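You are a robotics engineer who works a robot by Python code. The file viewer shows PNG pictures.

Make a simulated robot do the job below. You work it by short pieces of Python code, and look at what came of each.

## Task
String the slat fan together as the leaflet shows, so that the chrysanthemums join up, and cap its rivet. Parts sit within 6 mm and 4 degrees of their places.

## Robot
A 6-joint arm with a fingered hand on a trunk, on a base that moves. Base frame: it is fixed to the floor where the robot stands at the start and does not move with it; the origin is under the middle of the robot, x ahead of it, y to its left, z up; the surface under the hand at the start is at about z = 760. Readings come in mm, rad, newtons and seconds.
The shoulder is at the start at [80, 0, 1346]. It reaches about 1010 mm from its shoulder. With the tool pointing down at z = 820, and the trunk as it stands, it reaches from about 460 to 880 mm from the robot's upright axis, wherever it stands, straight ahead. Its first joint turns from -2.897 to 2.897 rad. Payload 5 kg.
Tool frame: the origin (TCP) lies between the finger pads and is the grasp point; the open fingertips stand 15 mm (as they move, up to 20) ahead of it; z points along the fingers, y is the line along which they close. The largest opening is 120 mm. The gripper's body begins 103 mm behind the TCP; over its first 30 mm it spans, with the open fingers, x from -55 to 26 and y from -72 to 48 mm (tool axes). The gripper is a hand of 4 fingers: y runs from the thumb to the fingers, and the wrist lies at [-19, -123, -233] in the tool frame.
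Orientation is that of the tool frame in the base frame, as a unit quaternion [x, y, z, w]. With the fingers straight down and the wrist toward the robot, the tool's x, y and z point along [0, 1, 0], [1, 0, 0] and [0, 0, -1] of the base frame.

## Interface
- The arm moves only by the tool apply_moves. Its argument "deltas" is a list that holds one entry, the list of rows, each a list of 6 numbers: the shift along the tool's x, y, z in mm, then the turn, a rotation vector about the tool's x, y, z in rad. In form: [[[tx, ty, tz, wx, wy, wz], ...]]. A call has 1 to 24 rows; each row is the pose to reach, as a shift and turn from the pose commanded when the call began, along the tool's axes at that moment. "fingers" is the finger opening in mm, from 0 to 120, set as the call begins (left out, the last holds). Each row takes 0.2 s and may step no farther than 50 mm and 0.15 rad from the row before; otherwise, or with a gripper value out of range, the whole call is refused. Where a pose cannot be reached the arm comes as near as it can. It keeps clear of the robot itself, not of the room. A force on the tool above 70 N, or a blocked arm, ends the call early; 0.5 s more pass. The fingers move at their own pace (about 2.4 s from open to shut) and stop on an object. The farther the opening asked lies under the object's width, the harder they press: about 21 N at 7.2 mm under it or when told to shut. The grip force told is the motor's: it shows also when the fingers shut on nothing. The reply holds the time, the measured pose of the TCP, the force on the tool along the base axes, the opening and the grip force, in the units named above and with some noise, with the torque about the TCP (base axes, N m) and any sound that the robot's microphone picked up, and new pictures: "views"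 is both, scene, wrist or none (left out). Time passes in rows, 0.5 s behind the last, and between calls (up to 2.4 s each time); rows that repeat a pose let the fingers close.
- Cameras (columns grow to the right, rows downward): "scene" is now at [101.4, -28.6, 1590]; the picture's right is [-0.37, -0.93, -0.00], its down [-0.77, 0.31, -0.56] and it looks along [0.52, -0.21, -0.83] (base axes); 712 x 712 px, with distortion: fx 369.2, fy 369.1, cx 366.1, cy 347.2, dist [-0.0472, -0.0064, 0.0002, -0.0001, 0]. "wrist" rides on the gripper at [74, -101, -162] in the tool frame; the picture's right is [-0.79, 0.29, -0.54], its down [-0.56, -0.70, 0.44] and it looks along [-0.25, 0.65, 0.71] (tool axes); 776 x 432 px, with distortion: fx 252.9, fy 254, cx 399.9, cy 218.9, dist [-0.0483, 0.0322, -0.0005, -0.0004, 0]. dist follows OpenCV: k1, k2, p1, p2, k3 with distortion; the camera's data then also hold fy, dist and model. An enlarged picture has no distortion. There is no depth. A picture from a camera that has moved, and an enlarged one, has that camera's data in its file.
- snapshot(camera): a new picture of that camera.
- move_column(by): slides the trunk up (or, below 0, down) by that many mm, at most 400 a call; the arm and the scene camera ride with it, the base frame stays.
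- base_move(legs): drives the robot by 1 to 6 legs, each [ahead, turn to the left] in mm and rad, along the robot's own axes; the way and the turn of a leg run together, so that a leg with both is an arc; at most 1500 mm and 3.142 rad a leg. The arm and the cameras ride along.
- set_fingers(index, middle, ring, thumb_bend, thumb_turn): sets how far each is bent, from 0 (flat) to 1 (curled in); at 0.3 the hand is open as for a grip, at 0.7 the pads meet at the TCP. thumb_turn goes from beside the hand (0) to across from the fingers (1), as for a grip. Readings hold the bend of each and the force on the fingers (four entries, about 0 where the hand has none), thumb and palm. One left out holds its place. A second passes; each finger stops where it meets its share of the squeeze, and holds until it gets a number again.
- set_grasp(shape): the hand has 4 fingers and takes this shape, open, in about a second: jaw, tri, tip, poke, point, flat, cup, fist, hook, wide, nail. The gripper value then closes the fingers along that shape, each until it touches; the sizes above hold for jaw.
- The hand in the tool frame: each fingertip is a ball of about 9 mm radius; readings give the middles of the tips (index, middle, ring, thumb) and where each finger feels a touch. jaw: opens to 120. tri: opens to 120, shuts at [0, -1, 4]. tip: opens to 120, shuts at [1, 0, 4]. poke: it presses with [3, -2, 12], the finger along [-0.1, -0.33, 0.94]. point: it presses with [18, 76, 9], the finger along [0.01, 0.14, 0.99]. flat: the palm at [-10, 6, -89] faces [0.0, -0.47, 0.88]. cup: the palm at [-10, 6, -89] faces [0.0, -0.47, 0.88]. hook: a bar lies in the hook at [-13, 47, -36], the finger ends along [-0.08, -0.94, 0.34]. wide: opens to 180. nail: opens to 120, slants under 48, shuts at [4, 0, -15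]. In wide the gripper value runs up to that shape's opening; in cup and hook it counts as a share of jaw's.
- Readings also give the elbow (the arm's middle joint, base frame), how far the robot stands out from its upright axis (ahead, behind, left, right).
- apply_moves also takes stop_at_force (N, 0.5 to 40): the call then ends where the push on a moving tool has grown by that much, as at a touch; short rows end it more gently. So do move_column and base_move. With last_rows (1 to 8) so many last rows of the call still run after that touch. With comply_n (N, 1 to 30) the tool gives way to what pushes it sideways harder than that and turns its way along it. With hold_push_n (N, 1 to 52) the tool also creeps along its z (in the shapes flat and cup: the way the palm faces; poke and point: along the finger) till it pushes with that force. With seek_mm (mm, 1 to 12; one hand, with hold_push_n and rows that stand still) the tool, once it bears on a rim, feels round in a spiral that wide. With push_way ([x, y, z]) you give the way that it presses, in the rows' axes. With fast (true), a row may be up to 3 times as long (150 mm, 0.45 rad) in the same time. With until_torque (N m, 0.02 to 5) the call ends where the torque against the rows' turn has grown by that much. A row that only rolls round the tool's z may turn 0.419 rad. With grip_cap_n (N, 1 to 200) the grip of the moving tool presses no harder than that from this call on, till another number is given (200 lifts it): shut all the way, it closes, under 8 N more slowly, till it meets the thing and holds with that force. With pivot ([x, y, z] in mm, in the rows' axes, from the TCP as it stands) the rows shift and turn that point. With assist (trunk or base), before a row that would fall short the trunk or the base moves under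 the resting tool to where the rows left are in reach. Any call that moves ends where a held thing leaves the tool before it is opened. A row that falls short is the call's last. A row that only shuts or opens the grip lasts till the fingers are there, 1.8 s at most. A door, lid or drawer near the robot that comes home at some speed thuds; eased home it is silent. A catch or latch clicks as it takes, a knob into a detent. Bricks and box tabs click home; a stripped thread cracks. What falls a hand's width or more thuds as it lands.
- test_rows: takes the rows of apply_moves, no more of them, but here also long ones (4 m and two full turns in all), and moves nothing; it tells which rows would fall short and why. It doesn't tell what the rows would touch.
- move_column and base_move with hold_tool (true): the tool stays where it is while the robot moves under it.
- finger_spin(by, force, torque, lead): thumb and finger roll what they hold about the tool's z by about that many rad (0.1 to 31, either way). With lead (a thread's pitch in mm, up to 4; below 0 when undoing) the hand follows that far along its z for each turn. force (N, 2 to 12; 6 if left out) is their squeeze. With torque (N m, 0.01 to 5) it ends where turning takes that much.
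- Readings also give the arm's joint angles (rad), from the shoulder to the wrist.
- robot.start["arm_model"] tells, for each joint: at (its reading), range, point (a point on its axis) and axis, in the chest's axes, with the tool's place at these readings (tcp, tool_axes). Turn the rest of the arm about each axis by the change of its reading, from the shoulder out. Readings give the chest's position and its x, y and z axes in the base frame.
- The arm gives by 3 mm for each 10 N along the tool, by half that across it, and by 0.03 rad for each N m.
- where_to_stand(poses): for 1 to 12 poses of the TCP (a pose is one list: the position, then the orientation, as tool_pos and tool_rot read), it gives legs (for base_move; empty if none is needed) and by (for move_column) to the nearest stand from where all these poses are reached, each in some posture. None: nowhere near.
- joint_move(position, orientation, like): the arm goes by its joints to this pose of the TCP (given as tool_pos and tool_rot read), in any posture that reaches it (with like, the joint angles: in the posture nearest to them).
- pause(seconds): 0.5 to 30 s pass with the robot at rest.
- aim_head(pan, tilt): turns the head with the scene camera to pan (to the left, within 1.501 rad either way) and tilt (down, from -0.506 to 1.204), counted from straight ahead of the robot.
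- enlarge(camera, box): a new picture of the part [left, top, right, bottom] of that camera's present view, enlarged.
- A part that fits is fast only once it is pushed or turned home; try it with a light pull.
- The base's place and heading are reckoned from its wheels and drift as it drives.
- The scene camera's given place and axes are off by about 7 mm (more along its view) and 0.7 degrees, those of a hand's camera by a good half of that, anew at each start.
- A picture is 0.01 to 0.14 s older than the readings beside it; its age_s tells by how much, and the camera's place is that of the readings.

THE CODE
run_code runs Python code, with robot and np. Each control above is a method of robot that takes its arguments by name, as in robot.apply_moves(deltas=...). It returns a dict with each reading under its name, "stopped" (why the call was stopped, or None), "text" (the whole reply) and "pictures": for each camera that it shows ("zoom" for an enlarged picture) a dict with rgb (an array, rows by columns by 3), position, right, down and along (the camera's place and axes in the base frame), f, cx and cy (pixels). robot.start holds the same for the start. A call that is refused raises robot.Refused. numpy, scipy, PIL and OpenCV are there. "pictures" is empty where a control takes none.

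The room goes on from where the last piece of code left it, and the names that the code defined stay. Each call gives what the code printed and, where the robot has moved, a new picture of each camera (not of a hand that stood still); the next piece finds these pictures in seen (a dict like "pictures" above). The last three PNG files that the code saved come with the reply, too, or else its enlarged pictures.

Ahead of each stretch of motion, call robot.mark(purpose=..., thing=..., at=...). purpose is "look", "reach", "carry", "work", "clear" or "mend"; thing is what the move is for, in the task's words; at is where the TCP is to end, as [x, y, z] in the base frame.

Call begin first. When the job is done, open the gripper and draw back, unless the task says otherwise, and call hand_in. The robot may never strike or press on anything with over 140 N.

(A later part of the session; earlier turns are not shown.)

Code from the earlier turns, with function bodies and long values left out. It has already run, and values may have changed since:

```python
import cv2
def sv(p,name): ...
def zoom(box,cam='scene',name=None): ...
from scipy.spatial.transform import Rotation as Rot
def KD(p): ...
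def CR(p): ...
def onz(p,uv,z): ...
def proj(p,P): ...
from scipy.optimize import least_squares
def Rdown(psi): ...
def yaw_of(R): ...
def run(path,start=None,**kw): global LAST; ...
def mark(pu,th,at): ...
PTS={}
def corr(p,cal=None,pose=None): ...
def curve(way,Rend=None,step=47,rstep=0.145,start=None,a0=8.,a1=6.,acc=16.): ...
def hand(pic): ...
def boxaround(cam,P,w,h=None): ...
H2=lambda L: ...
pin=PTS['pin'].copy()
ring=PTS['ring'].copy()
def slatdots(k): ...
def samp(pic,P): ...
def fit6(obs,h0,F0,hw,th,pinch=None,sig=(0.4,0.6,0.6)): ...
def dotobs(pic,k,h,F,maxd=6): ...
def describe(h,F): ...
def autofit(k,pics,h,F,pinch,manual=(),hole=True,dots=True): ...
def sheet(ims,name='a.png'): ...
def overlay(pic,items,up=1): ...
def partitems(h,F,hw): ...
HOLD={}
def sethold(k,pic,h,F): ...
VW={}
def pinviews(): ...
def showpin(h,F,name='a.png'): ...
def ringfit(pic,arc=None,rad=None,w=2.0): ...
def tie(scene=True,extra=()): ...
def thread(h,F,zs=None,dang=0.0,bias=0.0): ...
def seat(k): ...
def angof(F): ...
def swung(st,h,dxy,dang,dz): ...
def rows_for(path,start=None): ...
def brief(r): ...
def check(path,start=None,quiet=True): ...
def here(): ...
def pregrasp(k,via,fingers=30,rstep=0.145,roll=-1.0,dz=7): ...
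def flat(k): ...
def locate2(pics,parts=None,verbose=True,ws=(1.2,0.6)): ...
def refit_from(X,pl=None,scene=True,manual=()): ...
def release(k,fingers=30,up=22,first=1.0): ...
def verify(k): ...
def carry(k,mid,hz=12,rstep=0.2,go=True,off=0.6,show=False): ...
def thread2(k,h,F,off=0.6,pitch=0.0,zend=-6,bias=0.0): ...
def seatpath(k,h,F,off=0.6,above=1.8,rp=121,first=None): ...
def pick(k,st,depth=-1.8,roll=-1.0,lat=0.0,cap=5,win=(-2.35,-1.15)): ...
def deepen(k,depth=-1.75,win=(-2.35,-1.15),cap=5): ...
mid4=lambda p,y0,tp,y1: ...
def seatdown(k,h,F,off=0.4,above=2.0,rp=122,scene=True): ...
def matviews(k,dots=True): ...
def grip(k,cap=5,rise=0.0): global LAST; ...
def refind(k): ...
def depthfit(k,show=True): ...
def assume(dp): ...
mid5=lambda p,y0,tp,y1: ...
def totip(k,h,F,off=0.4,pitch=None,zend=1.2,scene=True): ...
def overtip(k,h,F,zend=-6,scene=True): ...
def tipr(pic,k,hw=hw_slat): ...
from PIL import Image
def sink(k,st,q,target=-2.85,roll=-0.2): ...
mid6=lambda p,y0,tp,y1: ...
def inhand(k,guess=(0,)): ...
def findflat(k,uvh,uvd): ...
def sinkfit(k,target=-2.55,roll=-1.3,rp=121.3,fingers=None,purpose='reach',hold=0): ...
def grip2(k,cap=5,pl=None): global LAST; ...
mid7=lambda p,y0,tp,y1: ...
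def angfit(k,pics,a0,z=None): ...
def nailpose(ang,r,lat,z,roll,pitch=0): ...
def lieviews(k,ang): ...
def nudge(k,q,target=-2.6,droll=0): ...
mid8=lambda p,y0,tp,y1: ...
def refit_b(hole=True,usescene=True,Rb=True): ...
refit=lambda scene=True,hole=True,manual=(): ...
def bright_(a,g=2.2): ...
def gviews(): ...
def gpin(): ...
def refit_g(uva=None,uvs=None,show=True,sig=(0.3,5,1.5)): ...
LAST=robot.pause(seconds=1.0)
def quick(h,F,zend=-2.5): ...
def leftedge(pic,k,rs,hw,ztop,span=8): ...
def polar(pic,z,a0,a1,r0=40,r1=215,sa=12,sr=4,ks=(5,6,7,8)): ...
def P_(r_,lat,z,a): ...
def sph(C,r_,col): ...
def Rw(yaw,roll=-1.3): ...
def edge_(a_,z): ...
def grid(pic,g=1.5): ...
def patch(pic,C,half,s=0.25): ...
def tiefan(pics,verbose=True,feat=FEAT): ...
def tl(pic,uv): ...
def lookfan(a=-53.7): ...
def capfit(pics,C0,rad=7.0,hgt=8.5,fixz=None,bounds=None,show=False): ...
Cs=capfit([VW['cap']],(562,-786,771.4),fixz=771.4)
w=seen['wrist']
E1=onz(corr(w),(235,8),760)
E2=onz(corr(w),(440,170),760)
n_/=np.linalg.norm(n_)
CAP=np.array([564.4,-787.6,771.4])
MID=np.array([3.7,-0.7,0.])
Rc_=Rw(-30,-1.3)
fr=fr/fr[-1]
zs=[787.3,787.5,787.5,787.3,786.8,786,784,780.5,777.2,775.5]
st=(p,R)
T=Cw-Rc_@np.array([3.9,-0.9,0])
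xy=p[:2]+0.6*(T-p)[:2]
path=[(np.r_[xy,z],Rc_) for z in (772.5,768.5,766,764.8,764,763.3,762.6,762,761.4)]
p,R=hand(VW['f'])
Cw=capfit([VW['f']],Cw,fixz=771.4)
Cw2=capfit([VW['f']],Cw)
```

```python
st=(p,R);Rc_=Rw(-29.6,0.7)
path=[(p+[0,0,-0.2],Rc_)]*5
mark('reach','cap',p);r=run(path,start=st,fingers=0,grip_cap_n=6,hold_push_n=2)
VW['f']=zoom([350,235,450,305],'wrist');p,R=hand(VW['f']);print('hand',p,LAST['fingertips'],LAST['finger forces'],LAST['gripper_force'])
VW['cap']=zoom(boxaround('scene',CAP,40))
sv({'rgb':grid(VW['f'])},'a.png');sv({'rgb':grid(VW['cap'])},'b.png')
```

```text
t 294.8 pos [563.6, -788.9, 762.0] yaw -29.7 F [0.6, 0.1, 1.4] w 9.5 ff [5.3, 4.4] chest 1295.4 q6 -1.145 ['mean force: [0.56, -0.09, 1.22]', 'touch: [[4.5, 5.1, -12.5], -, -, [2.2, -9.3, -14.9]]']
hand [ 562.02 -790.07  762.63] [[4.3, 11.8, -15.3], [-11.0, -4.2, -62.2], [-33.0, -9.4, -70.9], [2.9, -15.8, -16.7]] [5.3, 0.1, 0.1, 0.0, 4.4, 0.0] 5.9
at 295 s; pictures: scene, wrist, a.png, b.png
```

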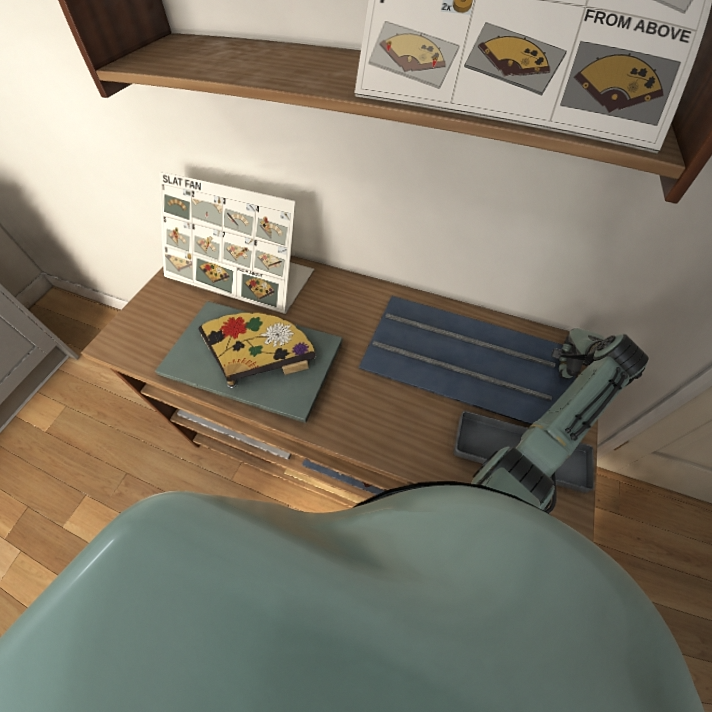

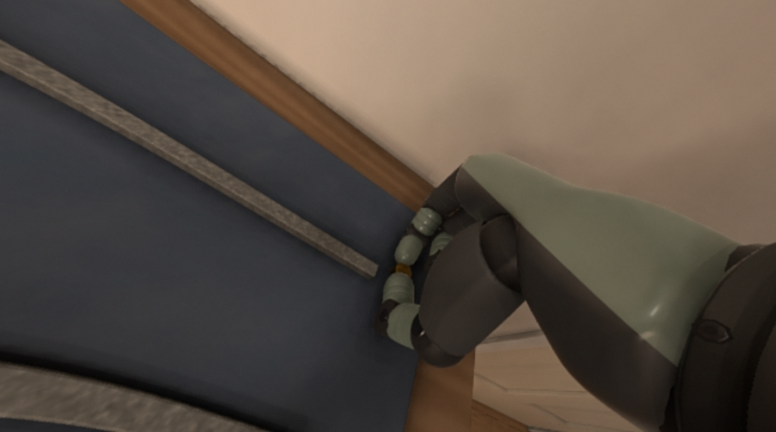

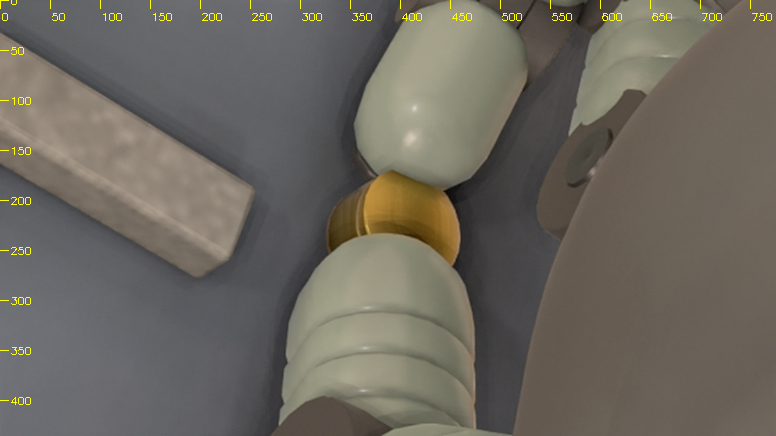

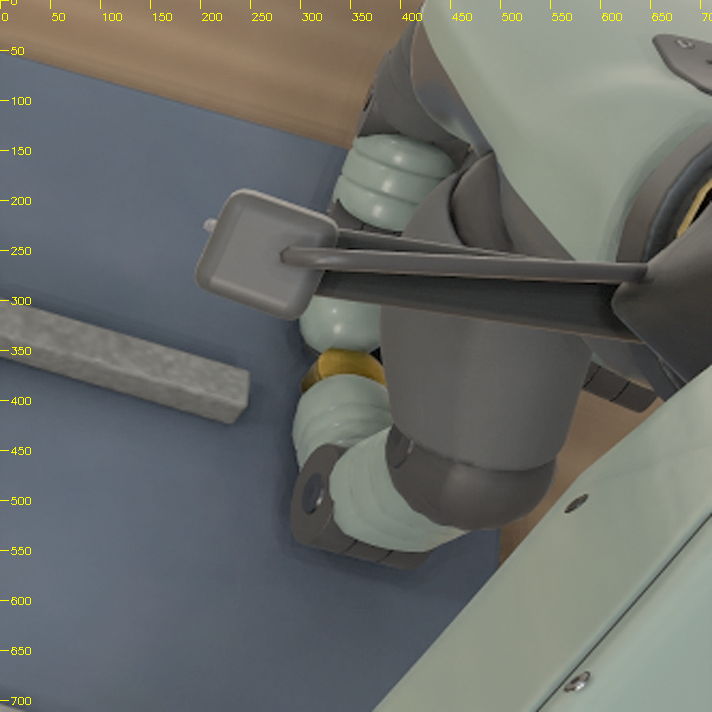

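```python
st=(p,R);CAPH0=R.T@(np.array([563.4,-786.3,771.5])-p);GRIP0=VW['f'];RG0=R.copy()
path=[(p+[0,0,d],R) for d in (1.5,5,11,18,24,28)]
mark('carry','cap',pin+[0,0,2]);r=run(path,start=st)
VW['f']=zoom([365,245,435,295],'wrist');p,R=hand(VW['f']);print('hand',p,LAST['fingertips'],LAST['finger forces'],LAST['gripper_force'],CAPH0)
VW['cap']=zoom(boxaround('scene',p+[0,0,5],40))
sv({'rgb':grid(VW['f'])},'a.png');sv({'rgb':grid(VW['cap'])},'b.png')
```

```text
t 296.4 pos [564.5, -788.3, 790.7] yaw -29.7 F [0.7, -0.4, 0.0] w 8.0 ff [4.4, 4.3] chest 1295.4 q6 -1.22 ['touch: [[3.3, 5.1, -13.8], -, -, [2.2, -9.0, -13.9]]']
hand [ 563.26 -790.66  791.91] [[4.3, 11.8, -15.3], [-11.3, -3.1, -69.0], [-33.9, -4.5, -78.5], [2.9, -15.8, -16.7]] [4.4, 0.0, 0.1, 0.0, 4.3, 0.0] 5.9 [ 4.   -0.57 -8.85]
at 296 s; pictures: scene, wrist, a.png, b.png
```

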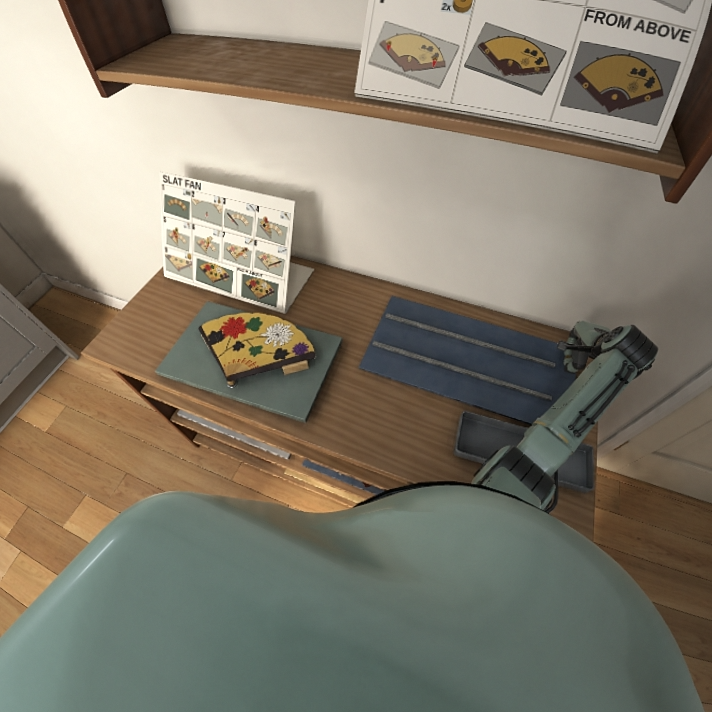

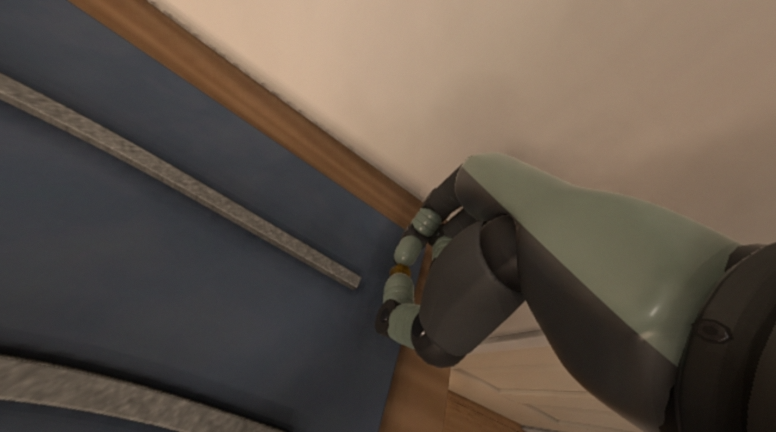

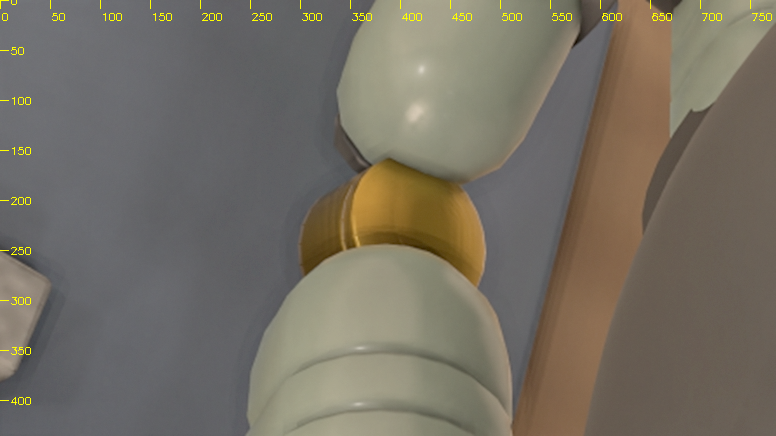

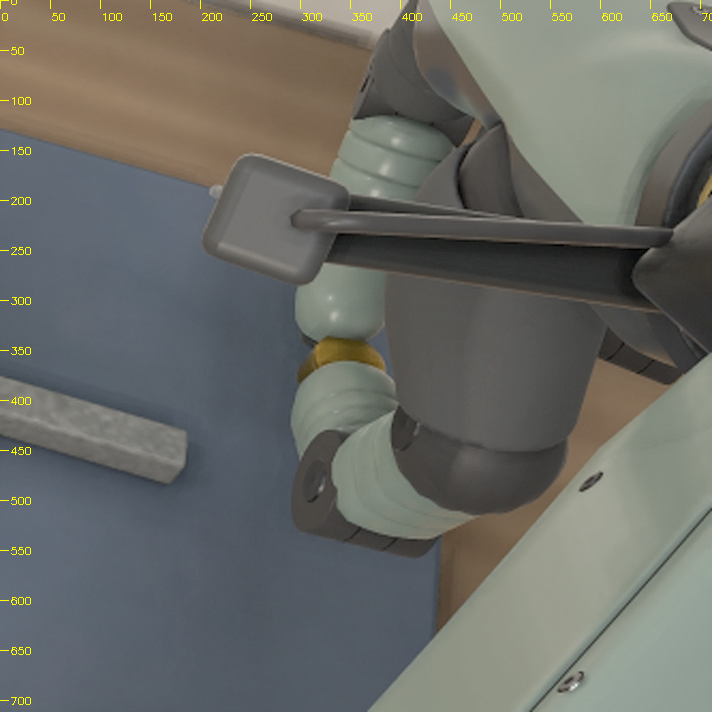

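```python
def capitems(C,Rx=np.eye(3),col=(0,255,255)):
    t=np.linspace(0,2*np.pi,50);c=np.stack([np.cos(t),np.sin(t),0*t],1)
    return [('line',C+(7*c-[0,0,d])@Rx.T,col) for d in (0.7,8.5)]
def onhand(src,dst):
    """resample src (other hand pose) into dst's pixel grid: same camera in the hand"""
    K1,_=KD(src);K2,_=KD(dst);p1,R1=hand(src);p2,R2=hand(dst)
    A=(CR(corr(src))@R1)@(CR(corr(dst))@R2).T;H=K1@A@np.linalg.inv(K2)
    return cv2.warpPerspective(src['rgb'],H,dst['rgb'].shape[1::-1],flags=cv2.INTER_CUBIC|cv2.WARP_INVERSE_MAP)
g0=dict(VW['f']);g0['rgb']=onhand(GRIP0,VW['f']);g0.pop('blur',None)
it=capitems(p+R@CAPH0,R@RG0.T)
sheet([overlay(g0,it)[80:380,220:560],overlay(VW['f'],it)[80:380,220:560],g0['rgb'][80:380,220:560],VW['f']['rgb'][80:380,220:560]],'a.png')
```

```text
at 296 s; pictures: a.png
```

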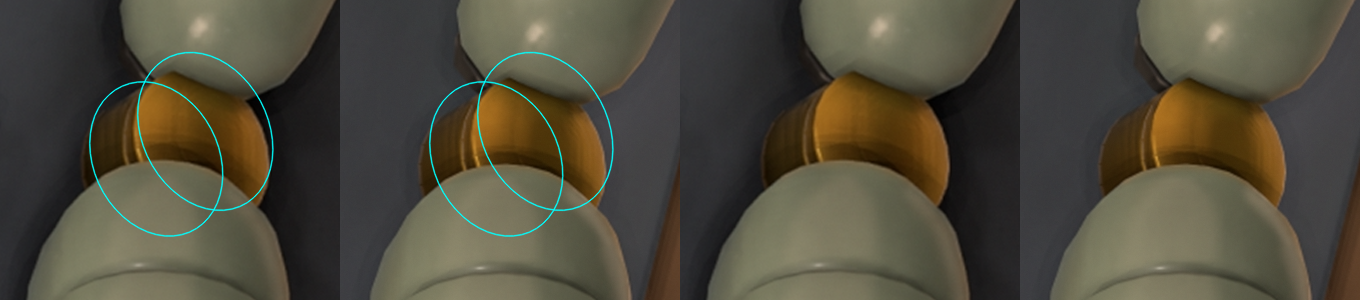

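```python
st=(p,R);CAPH=np.array([4.0,-2.1,-8.6]);Rp=Rdown(-30)@Rdown(yaw_of(RG0)).T@RG0
T=np.r_[(pin-Rp@CAPH)[:2],830]
path=curve([(568,-740,840,-30),(595,-400,880,-30),(T[0],T[1]-70,866,-30),(T[0],T[1]-6,848,-30),tuple(T)+(-30,)],Rp,start=st,a0=10,a1=3,acc=9)
check(path);print([tuple(int(x) for x in np.round(q)) for q,_ in path])
if len(path)>24:
    path=curve([(568,-740,840,-30),(595,-400,880,-30),(T[0],T[1]-70,866,-30),(T[0],T[1]-6,848,-30),tuple(T)+(-30,)],Rp,start=st,a0=14,a1=4,acc=12,step=49);print(len(path),[tuple(int(x) for x in np.round(q)) for q,_ in path])
```

```text
24 rows; min margins [ 99.48   0.17 899.72] [ 0 18 12]
[(564, -785, 800), (565, -774, 814), (567, -755, 832), (570, -722, 846), (573, -679, 855), (577, -635, 863), (581, -590, 868), (584, -546, 873), (588, -501, 876), (591, -456, 879), (594, -411, 880), (597, -366, 880), (600, -321, 879), (603, -276, 878), (606, -231, 877), (608, -186, 875), (611, -141, 873), (613, -96, 871), (614, -51, 867), (614, -14, 863), (614, 14, 856), (614, 30, 844), (614, 33, 833), (614, 33, 830)]
at 296 s; pictures: none, as the robot has not moved
```

```python
mark('carry','cap',np.r_[T[:2],800.5]);r=run(path,start=st)
VW['a']=zoom([335,235,445,315],'wrist');p,R=hand(VW['a']);print('hand',p,LAST['fingertips'],LAST['finger forces'])
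VW['s']=zoom(boxaround('scene',pin+[0,0,0],40))
sv({'rgb':grid(VW['a'])},'a.png');sv({'rgb':grid(VW['s'])},'b.png')
```

```text
t 301.6 pos [615.7, 34.4, 822.8] yaw -30.3 F [1.0, 0.2, 0.1] w 7.4 ff [5.0, 4.9] chest 1295.4 q6 -1.758 ['touch: [[3.7, 4.6, -11.7], -, -, [1.8, -9.4, -13.9]]']
hand [614.83  34.65 823.85] [[5.2, 11.5, -14.8], [-10.8, -1.4, -69.0], [-33.9, -4.5, -78.5], [2.9, -15.8, -16.7]] [5.0, 0.0, 0.0, 0.0, 4.9, 0.0]
at 302 s; pictures: scene, wrist, a.png, b.png
```

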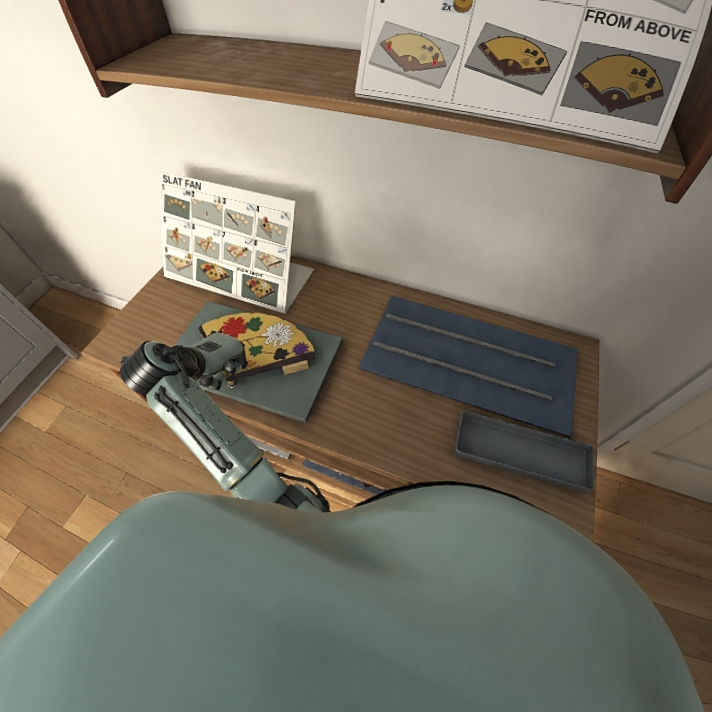

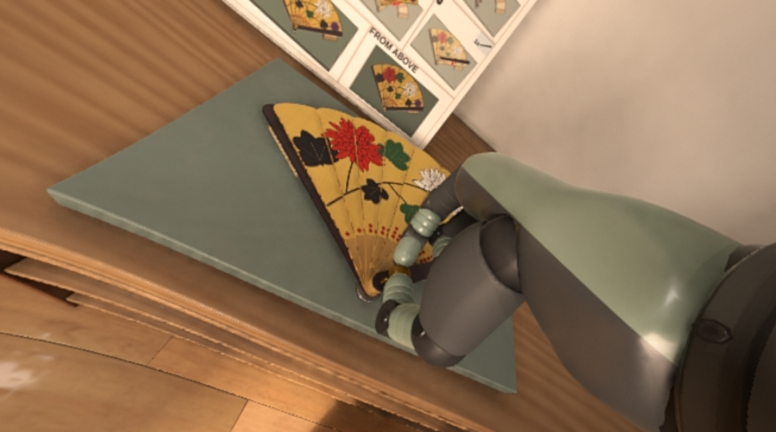

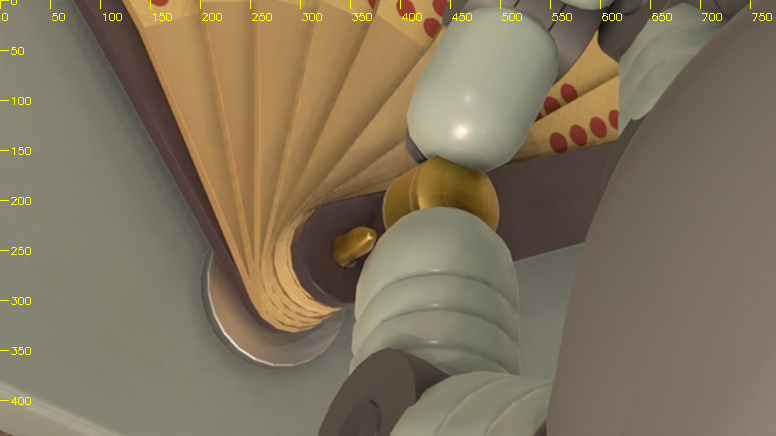

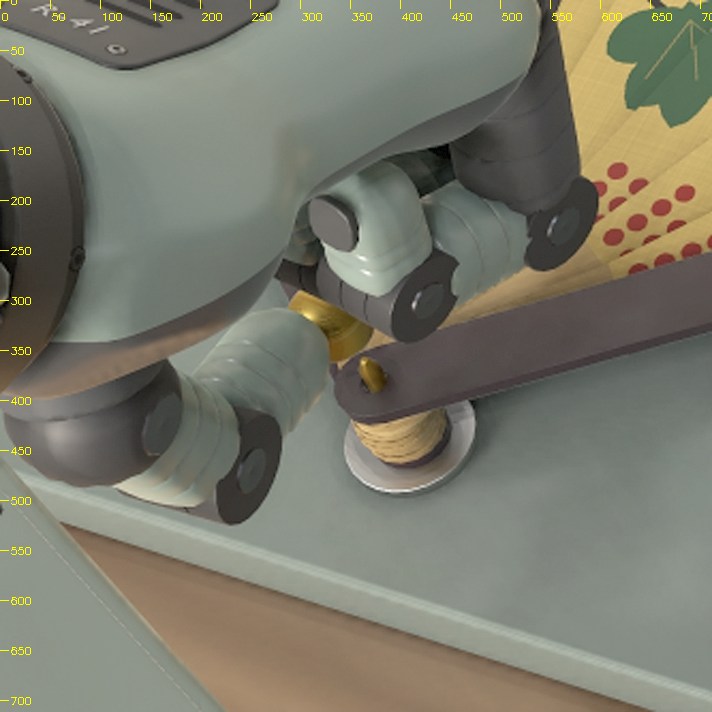

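```python
def capviews():
    VW['a']=zoom([340,250,430,315],'wrist');VW['b']=zoom([250,110,450,250],'wrist');VW['s']=zoom(boxaround('scene',pin+[0,0,-4],24))
capviews();HOLD['k']=9
n=tiefan([VW['b']]);print(n)
uv,off,_,n_,m=ringfit(VW['a'],(85,205),12.83);print('ring w',off,n_,m)
uv2,off,_,n_,m=ringfit(VW['s'],(130,300),12.95);print('ring s',off,n_,m)
print(pin,PTS['pin'],proj(corr(VW['a']),pin),proj(corr(VW['s']),pin))
p,R=hand(VW['a']);print(p)
it=capitems(p+R@CAPH,R@RG0.T)+[('line',np.array([pin,pin-[0,0,7.1]]),(255,0,0)),('circ',ring,12.83,(0,255,0)),('circ',np.r_[pin[:2],seat(9)],8,(0,255,0))]
def gam(pic,g=1.4):
    q=dict(pic);q['rgb']=grid(pic,g);return q
sv({'rgb':overlay(gam(VW['a']),it)},'a.png');sv({'rgb':overlay(gam(VW['s']),it)},'b.png')
```

```text
w n 16 corr [ 1.81  1.81 -0.78 -1.26 -1.05 -1.07] rms 0.43
16
ring w [-0.4   0.43  0.  ] 30 0.0018833054878211186
ring s [-0.01 -0.05  0.  ] 43 0.051063554733772776
[614.06  37.58 807.94] [614.06  37.58 807.94] [[402.68 187.38]] [[350.51 349.54]]
[612.39  33.47 824.42]
at 302 s; pictures: a.png, b.png
```

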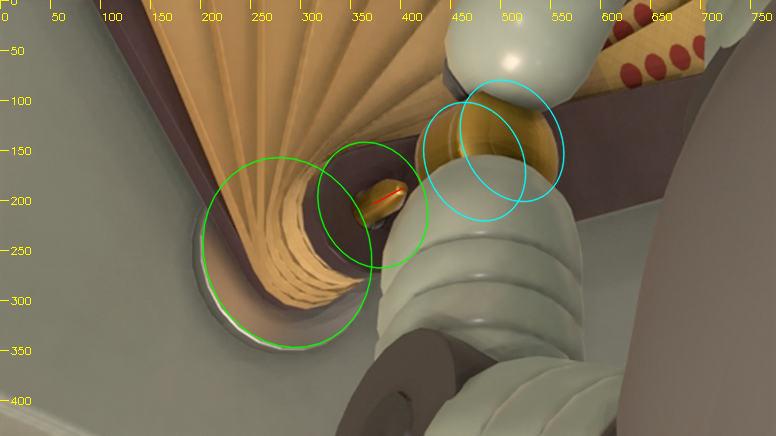

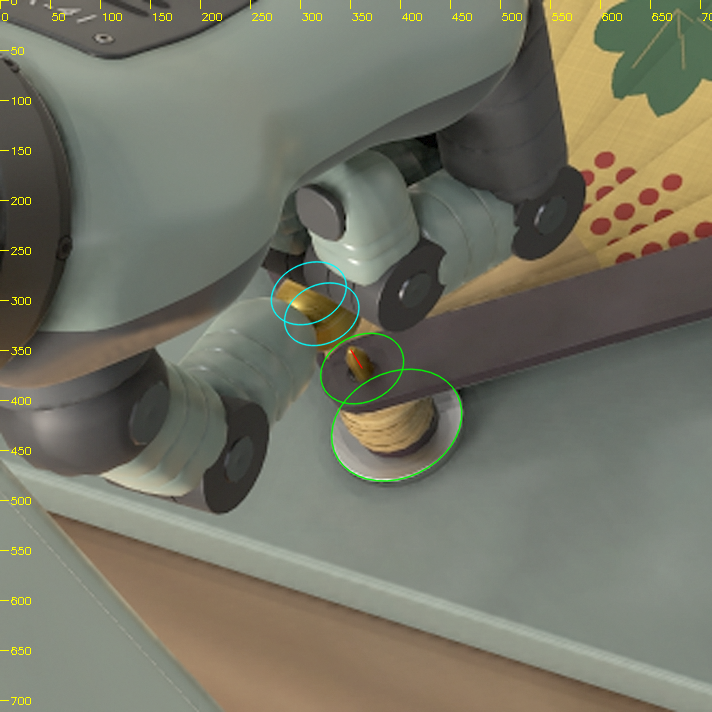

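```python
def crop(pic,box,up,g=1.5,items=None,step=10):
    q=dict(pic);q['rgb']=np.clip(255*(pic['rgb']/255.)**(1/g),0,255).astype(np.uint8)
    im=overlay(q,items or [],up)[box[1]*up:box[3]*up,box[0]*up:box[2]*up].copy()
    for x in range(-(-box[0]//step)*step,box[2],step):
        X=int((x-box[0]+0.5)*up);cv2.line(im,(X,0),(X,6),(255,255,255),1)
        if x%(2*step)==0: cv2.putText(im,str(x),(X-12,18),0,0.4,(255,255,255),1)
    for y in range(-(-box[1]//step)*step,box[3],step):
        Y=int((y-box[1]+0.5)*up);cv2.line(im,(0,Y),(6,Y),(255,255,255),1)
        if y%(2*step)==0: cv2.putText(im,str(y),(8,Y+4),0,0.4,(255,255,255),1)
    return im
Image.fromarray(crop(VW['a'],(340,70,580,240),5)).save('a.png');Image.fromarray(crop(VW['s'],(255,260,405,400),6)).save('b.png')
```

```text
at 302 s; pictures: a.png, b.png
```

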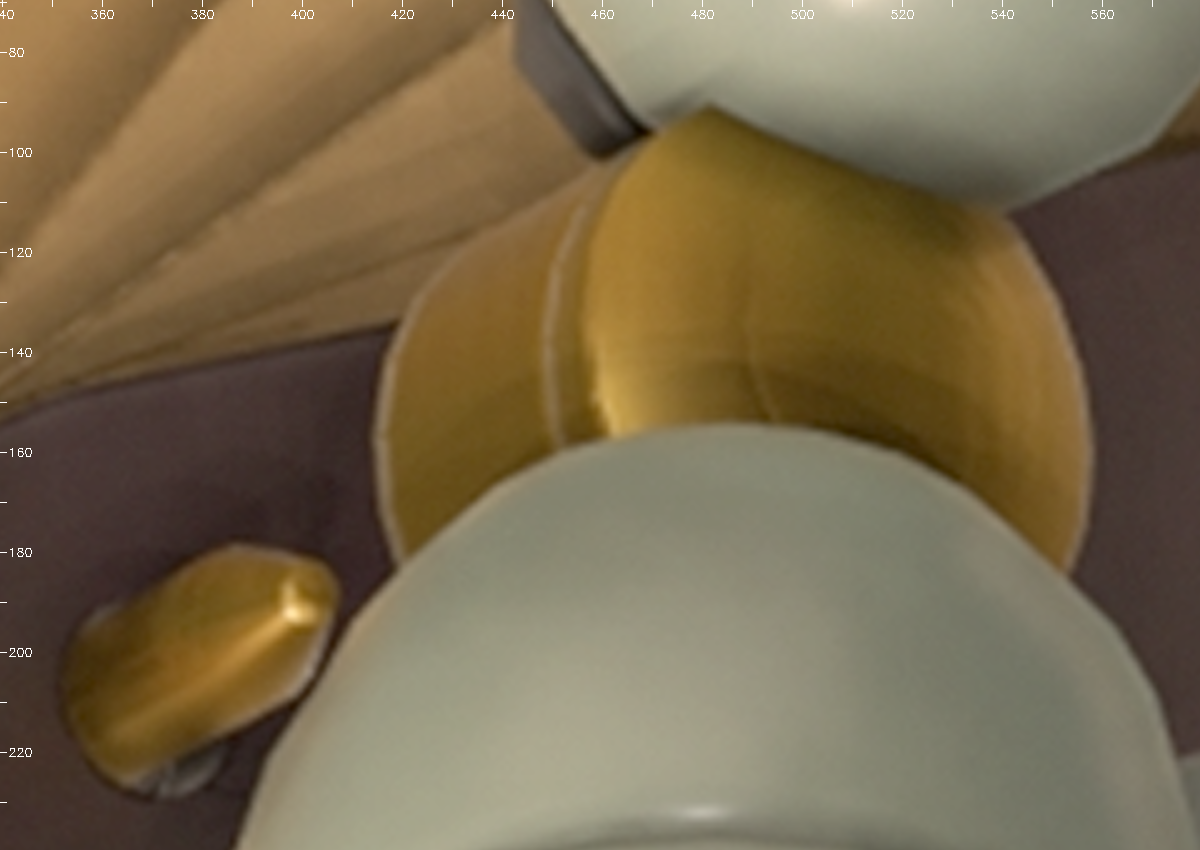

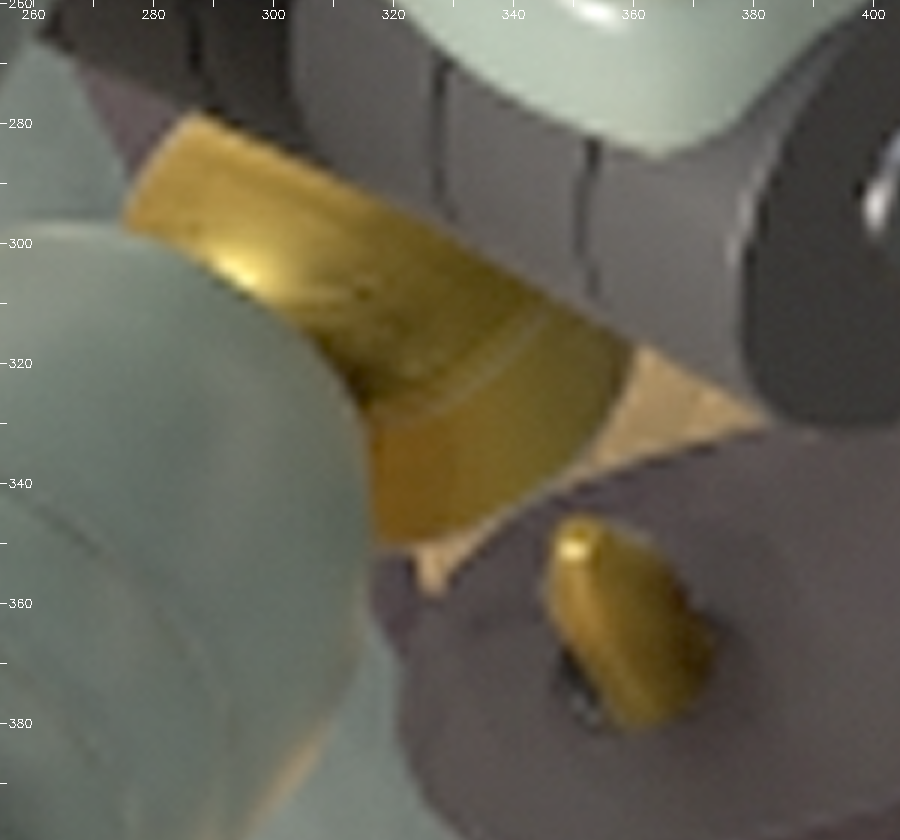

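```python
def cp(pts,o,up): return np.array(pts,float)/up-0.5+np.array(o)
def capfit2(obs,C0,R0=np.eye(3),tsig=0.1,verbose=True,g0=2.1):
    t=np.linspace(0,2*np.pi,200);c=np.stack([np.cos(t),np.sin(t),0*t],1)
    def model(x):
        Rx=Rot.from_rotvec([x[3],x[4],0]).as_matrix()@R0;return x[:3],Rx
    def f(x):
        C,Rx=model(x);o=[]
        for pic,kind,uv in obs:
            q=corr(pic);sc=np.linalg.norm(proj(q,C+0.5*np.array(q['right']))[0]-proj(q,C-0.5*np.array(q['right']))[0])
            if kind=='sil': P=np.vstack([6.5*c,7*c-[0,0,0.9],7*c-[0,0,8.5]])
            else: P=7*c-[0,0,x[5]]
            h=cv2.convexHull(proj(q,C+P@Rx.T).astype(np.float32))
            o+=[cv2.pointPolygonTest(h,(float(a),float(b)),True)/sc/0.1 for a,b in uv]
        return np.r_[o,x[3:5]/tsig,(x[5]-g0)/0.4]
    hs=np.array([.02,.02,.02,.004,.004,.02])
    s=least_squares(f,np.r_[C0,0,0,g0],jac=lambda x:np.stack([(f(x+h*e)-f(x-h*e))/(2*h) for h,e in zip(hs,np.eye(6))],1),loss='soft_l1')
    C,Rx=model(s.x);B=C-8.5*Rx[:,2];sd=np.sqrt(np.diag(np.linalg.inv(s.jac.T@s.jac)))
    if verbose: print('top',C,'bottom-pin',B-pin,'axis deg',np.degrees(Rx[:2,2]),'groove %.2f'%s.x[5],'rms %.2f'%np.sqrt((s.fun**2).mean()),'sd',sd[:3],np.degrees(sd[3:5]))
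    return C,Rx
ow,os_=(340,70),(255,260)
obs=[(VW['a'],'sil',cp([(398,560),(378,490),(373,430),(380,370),(410,305),(460,245),(520,210),(590,172),(640,140),(1012,218),(1050,280),(1080,360),(1093,440),(1089,510),(1073,570)],ow,5)),
(VW['a'],'gr',cp([(556,440),(549,380),(548,320),(556,260),(580,205)],ow,5)),
(VW['s'],'sil',cp([(380,547),(440,540),(500,515),(560,472),(600,425),(628,375),(126,215),(145,170),(180,122)],os_,6)),
(VW['s'],'gr',cp([(425,412),(480,378),(520,340),(540,318)],os_,6))]
# tie the hand camera to the pin's tip and the ring as well
tipw=cp([(303,587)],ow,5)[0];print(tipw,proj(corr(VW['a']),pin),cp([(577,540)],os_,6),proj(corr(VW['s']),pin))
p,R=hand(VW['a'])
C,Rx=capfit2(obs,p+R@CAPH);print('in hand',R.T@(C-p),'axis in hand',np.degrees((R.T@Rx[:,2])[:2]),'hand tilt',np.degrees(-R[:2,2]))
C0_,Rx0=capfit2(obs,p+R@CAPH,tsig=0.002);print('in hand',R.T@(C0_-p))
it=capitems(C,Rx)+[('line',np.array([pin,pin-[0,0,7.7]]),(255,0,0))]+[('circ',pin-[0,0,d],1.8,(255,0,0)) for d in (3,7.7)]
Image.fromarray(crop(VW['a'],(340,70,580,240),4,items=it)).save('a.png');Image.fromarray(crop(VW['s'],(255,260,405,400),5,items=it)).save('b.png')
```

```text
[400.1 186.9] [[402.68 187.38]] [[350.67 349.5 ]] [[350.51 349.54]]
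top [612.02  38.02 831.59] bottom-pin [-1.98  0.47 15.16] axis deg [-0.42 -0.18] groove 1.80 rms 1.33 sd [0.1  0.06 0.08] [0.81 1.13]
in hand [ 3.73 -2.55 -7.2 ] axis in hand [-0.43  0.21] hand tilt [-0.39  0.3 ]
top [612.04  38.01 831.6 ] bottom-pin [-2.01  0.44 15.17] axis deg [-0.01 -0.02] groove 1.83 rms 1.37 sd [0.06 0.05 0.07] [0.11 0.11]
in hand [ 3.74 -2.52 -7.21]
at 302 s; pictures: a.png, b.png
```

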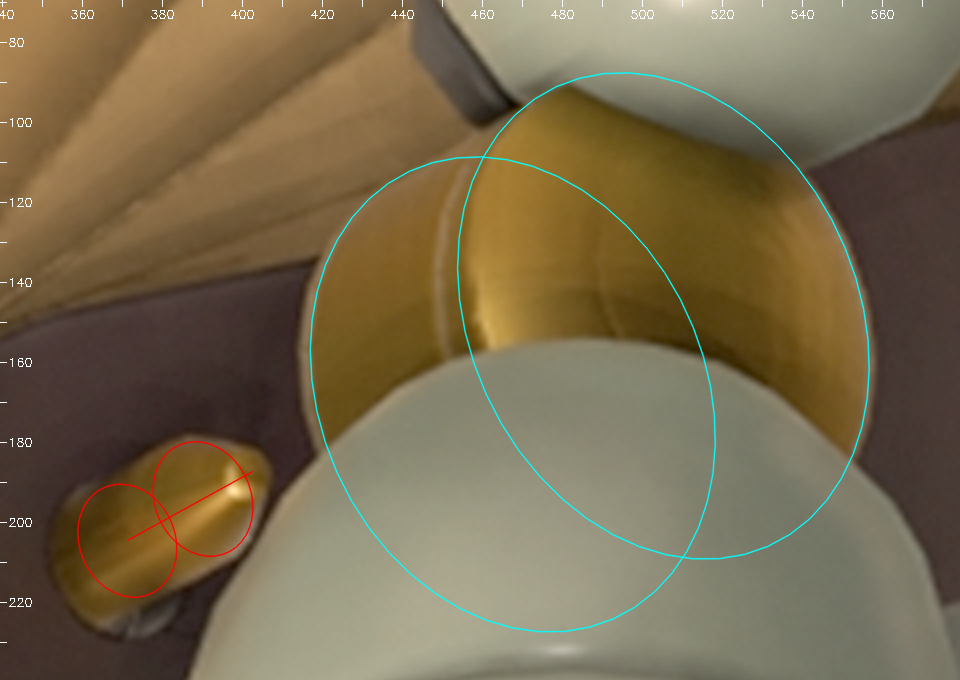

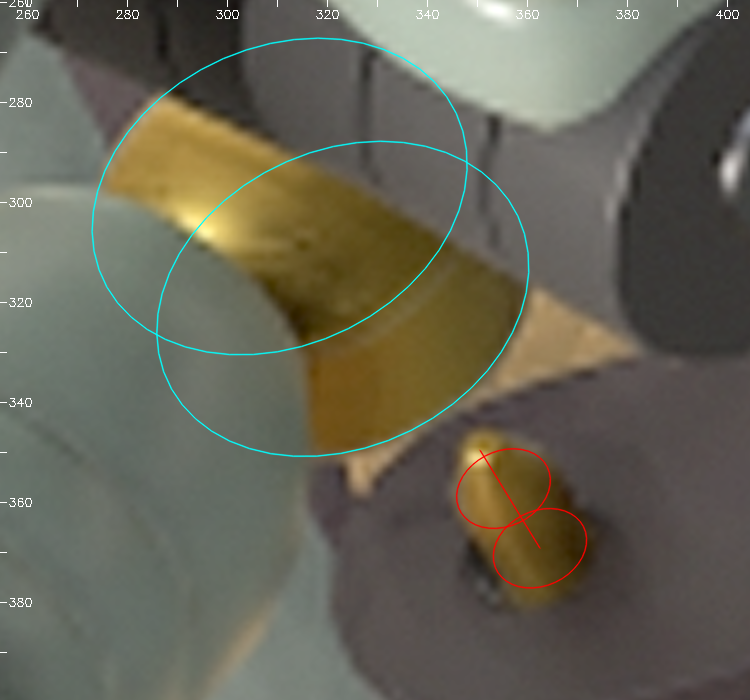

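```python
CAPH=R.T@(C-p)+np.array([-0.25,0,0]);CAPR=R.T@Rx0;WOBS=obs[:2];st=(p,R)
B=p+R@CAPH-[0,0,8.5];d=np.r_[(pin-B)[:2],pin[2]+3.0-B[2]];print(d)
path=[(p+d*np.array([a_,a_,b_]),R) for a_,b_ in ((0.3,0.15),(0.7,0.42),(0.95,0.7),(1,0.9),(1,1))]
mark('carry','cap',np.r_[(p+d)[:2],801.5]);r=run(path,start=st)
def measure(show=True):
    capviews();tiefan([VW['b']],verbose=False)
    uv,off,_,n_,m=ringfit(VW['a'],(85,200),12.83);uv2,off2,_,n2,m2=ringfit(VW['s'],(130,300),12.95);print('ring w',off,n_,'s',off2,n2)
    p,R=hand(VW['a']);C=p+R@CAPH;print('hand',p,'bottom-pin by hand',C-[0,0,8.5]-pin,'with ring',C-[0,0,8.5]-pin-off-np.array([0.15,-0.15,0]))
    it=capitems(C,R@CAPR)+[('line',np.array([pin,pin-[0,0,7.7]]),(255,0,0))]+[('circ',pin-[0,0,d],1.8,(255,0,0)) for d in (3,7.7)]
    if show: Image.fromarray(crop(VW['a'],(340,70,580,240),4,items=it)).save('a.png');Image.fromarray(crop(VW['s'],(270,280,420,420),6,items=it)).save('b.png');Image.fromarray(crop(VW['s'],(270,280,420,420),6)).save('c.png')
    return p,R
p,R=measure()
```

```text
[  2.16  -0.22 -12.16]
t 302.8 pos [617.1, 34.2, 810.9] yaw -30.3 F [0.8, 0.6, 0.3] w 7.4 ff [4.9, 5.0] chest 1295.4 q6 -1.73 ['touch: [[2.9, 5.7, -12.2], -, -, [2.4, -9.0, -13.9]]']
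ring w [-0.34  0.53  0.  ] 29 s [0.13 0.08 0.  ] 43
hand [614.47  33.24 812.71] bottom-pin by hand [-0.08 -0.01  3.45] with ring [ 0.11 -0.39  3.45]
at 303 s; pictures: scene, wrist, a.png, b.png, c.png
```

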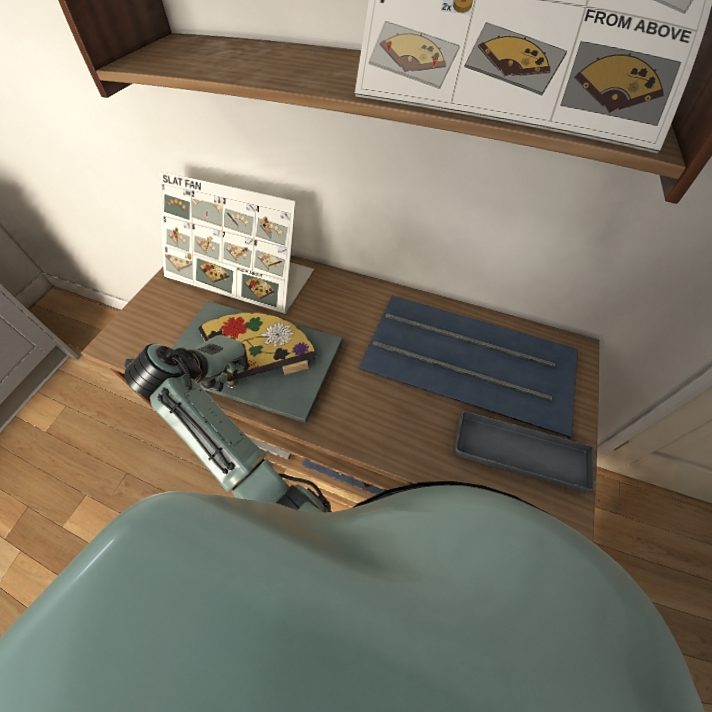

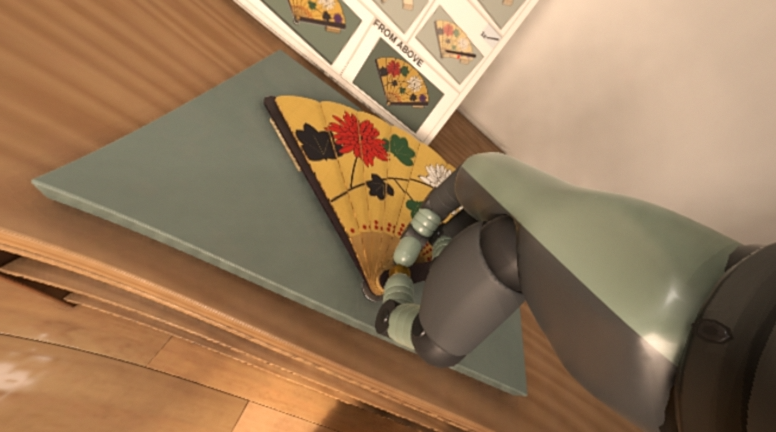

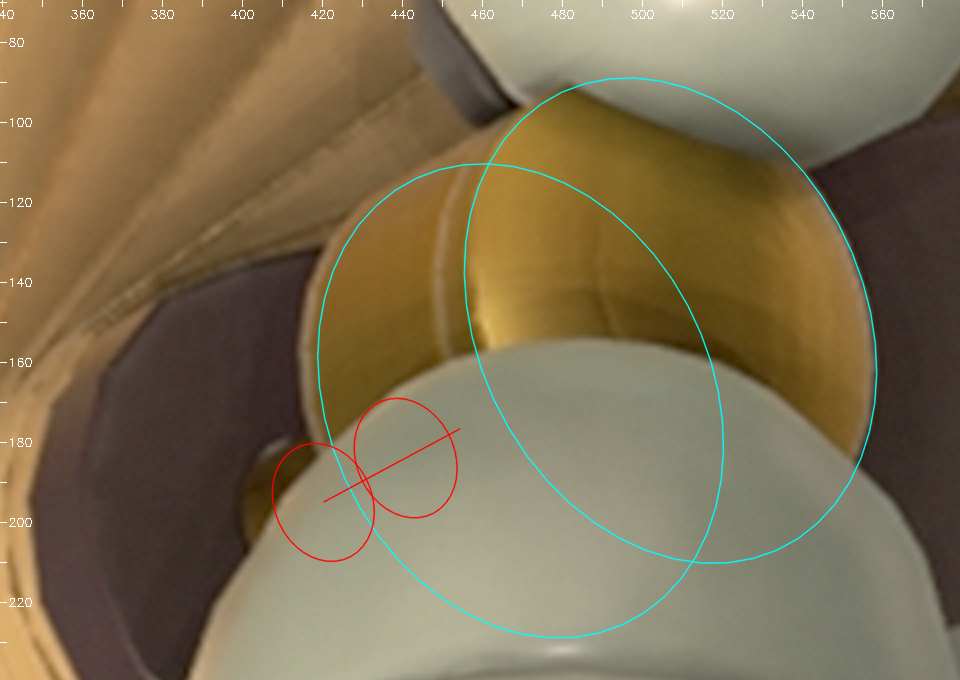

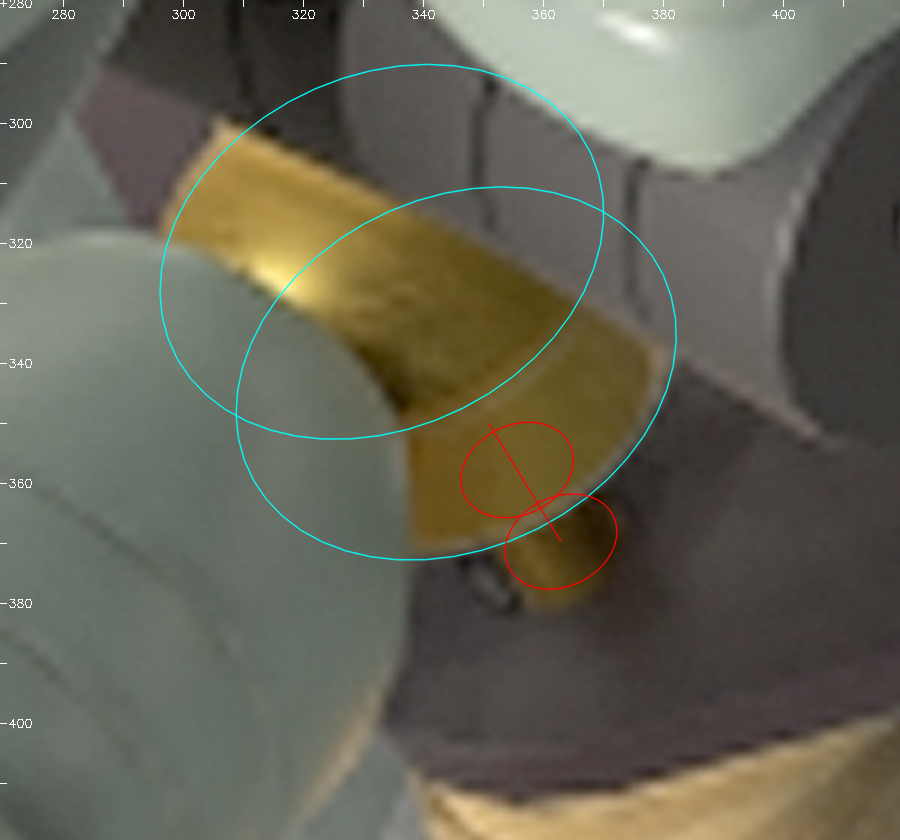

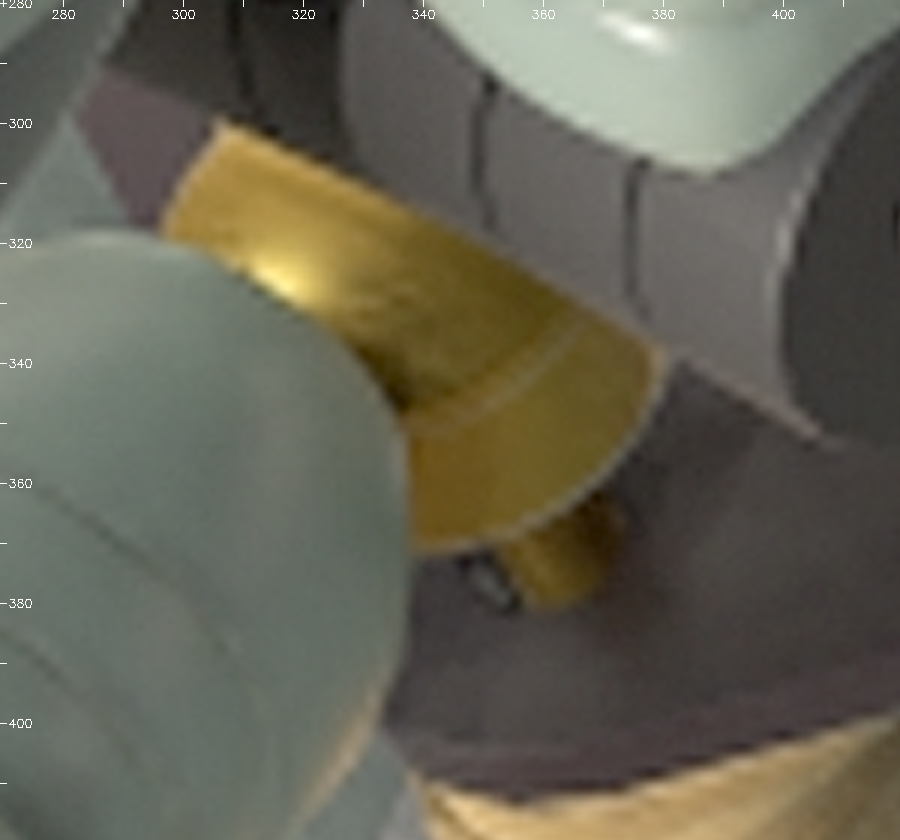

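```python
st=(p,R);Z0=p[2];TZ0=LAST['tool_pos'][2]
path=[(p+[0.05,0.1,-d],R) for d in (1.5,3,4.2,5.3,6.4,7.4,8.4,9.3,10.2,11,11.8)]
mark('carry','cap',p-[0,0,11.2]);r=run(path,start=st,stop_at_force=2.5)
p,R=measure();print(Z0-p[2],TZ0-LAST['tool_pos'][2],LAST['fingertips'])
```

```text
t 305.3 pos [618.9, 35.3, 800.4] yaw -30.2 F [-1.4, -0.2, 3.1] w 6.8 ff [5.4, 5.8] chest 1295.4 q6 -1.705 ['touch: [[4.3, 5.5, -13.0], -, -, [3.6, -9.4, -13.9]]']
ring w [-0.38  0.4   0.  ] 26 s [-0.1  -0.07  0.  ] 43
hand [614.48  32.98 802.46] bottom-pin by hand [-0.07 -0.27 -6.8 ] with ring [ 0.16 -0.53 -6.8 ]
10.250147024787452 10.5 [[5.2, 11.5, -14.8], [-10.8, -1.4, -69.0], [-33.9, -4.5, -78.5], [2.8, -17.0, -16.4]]
at 305 s; pictures: scene, wrist, a.png, b.png, c.png
```

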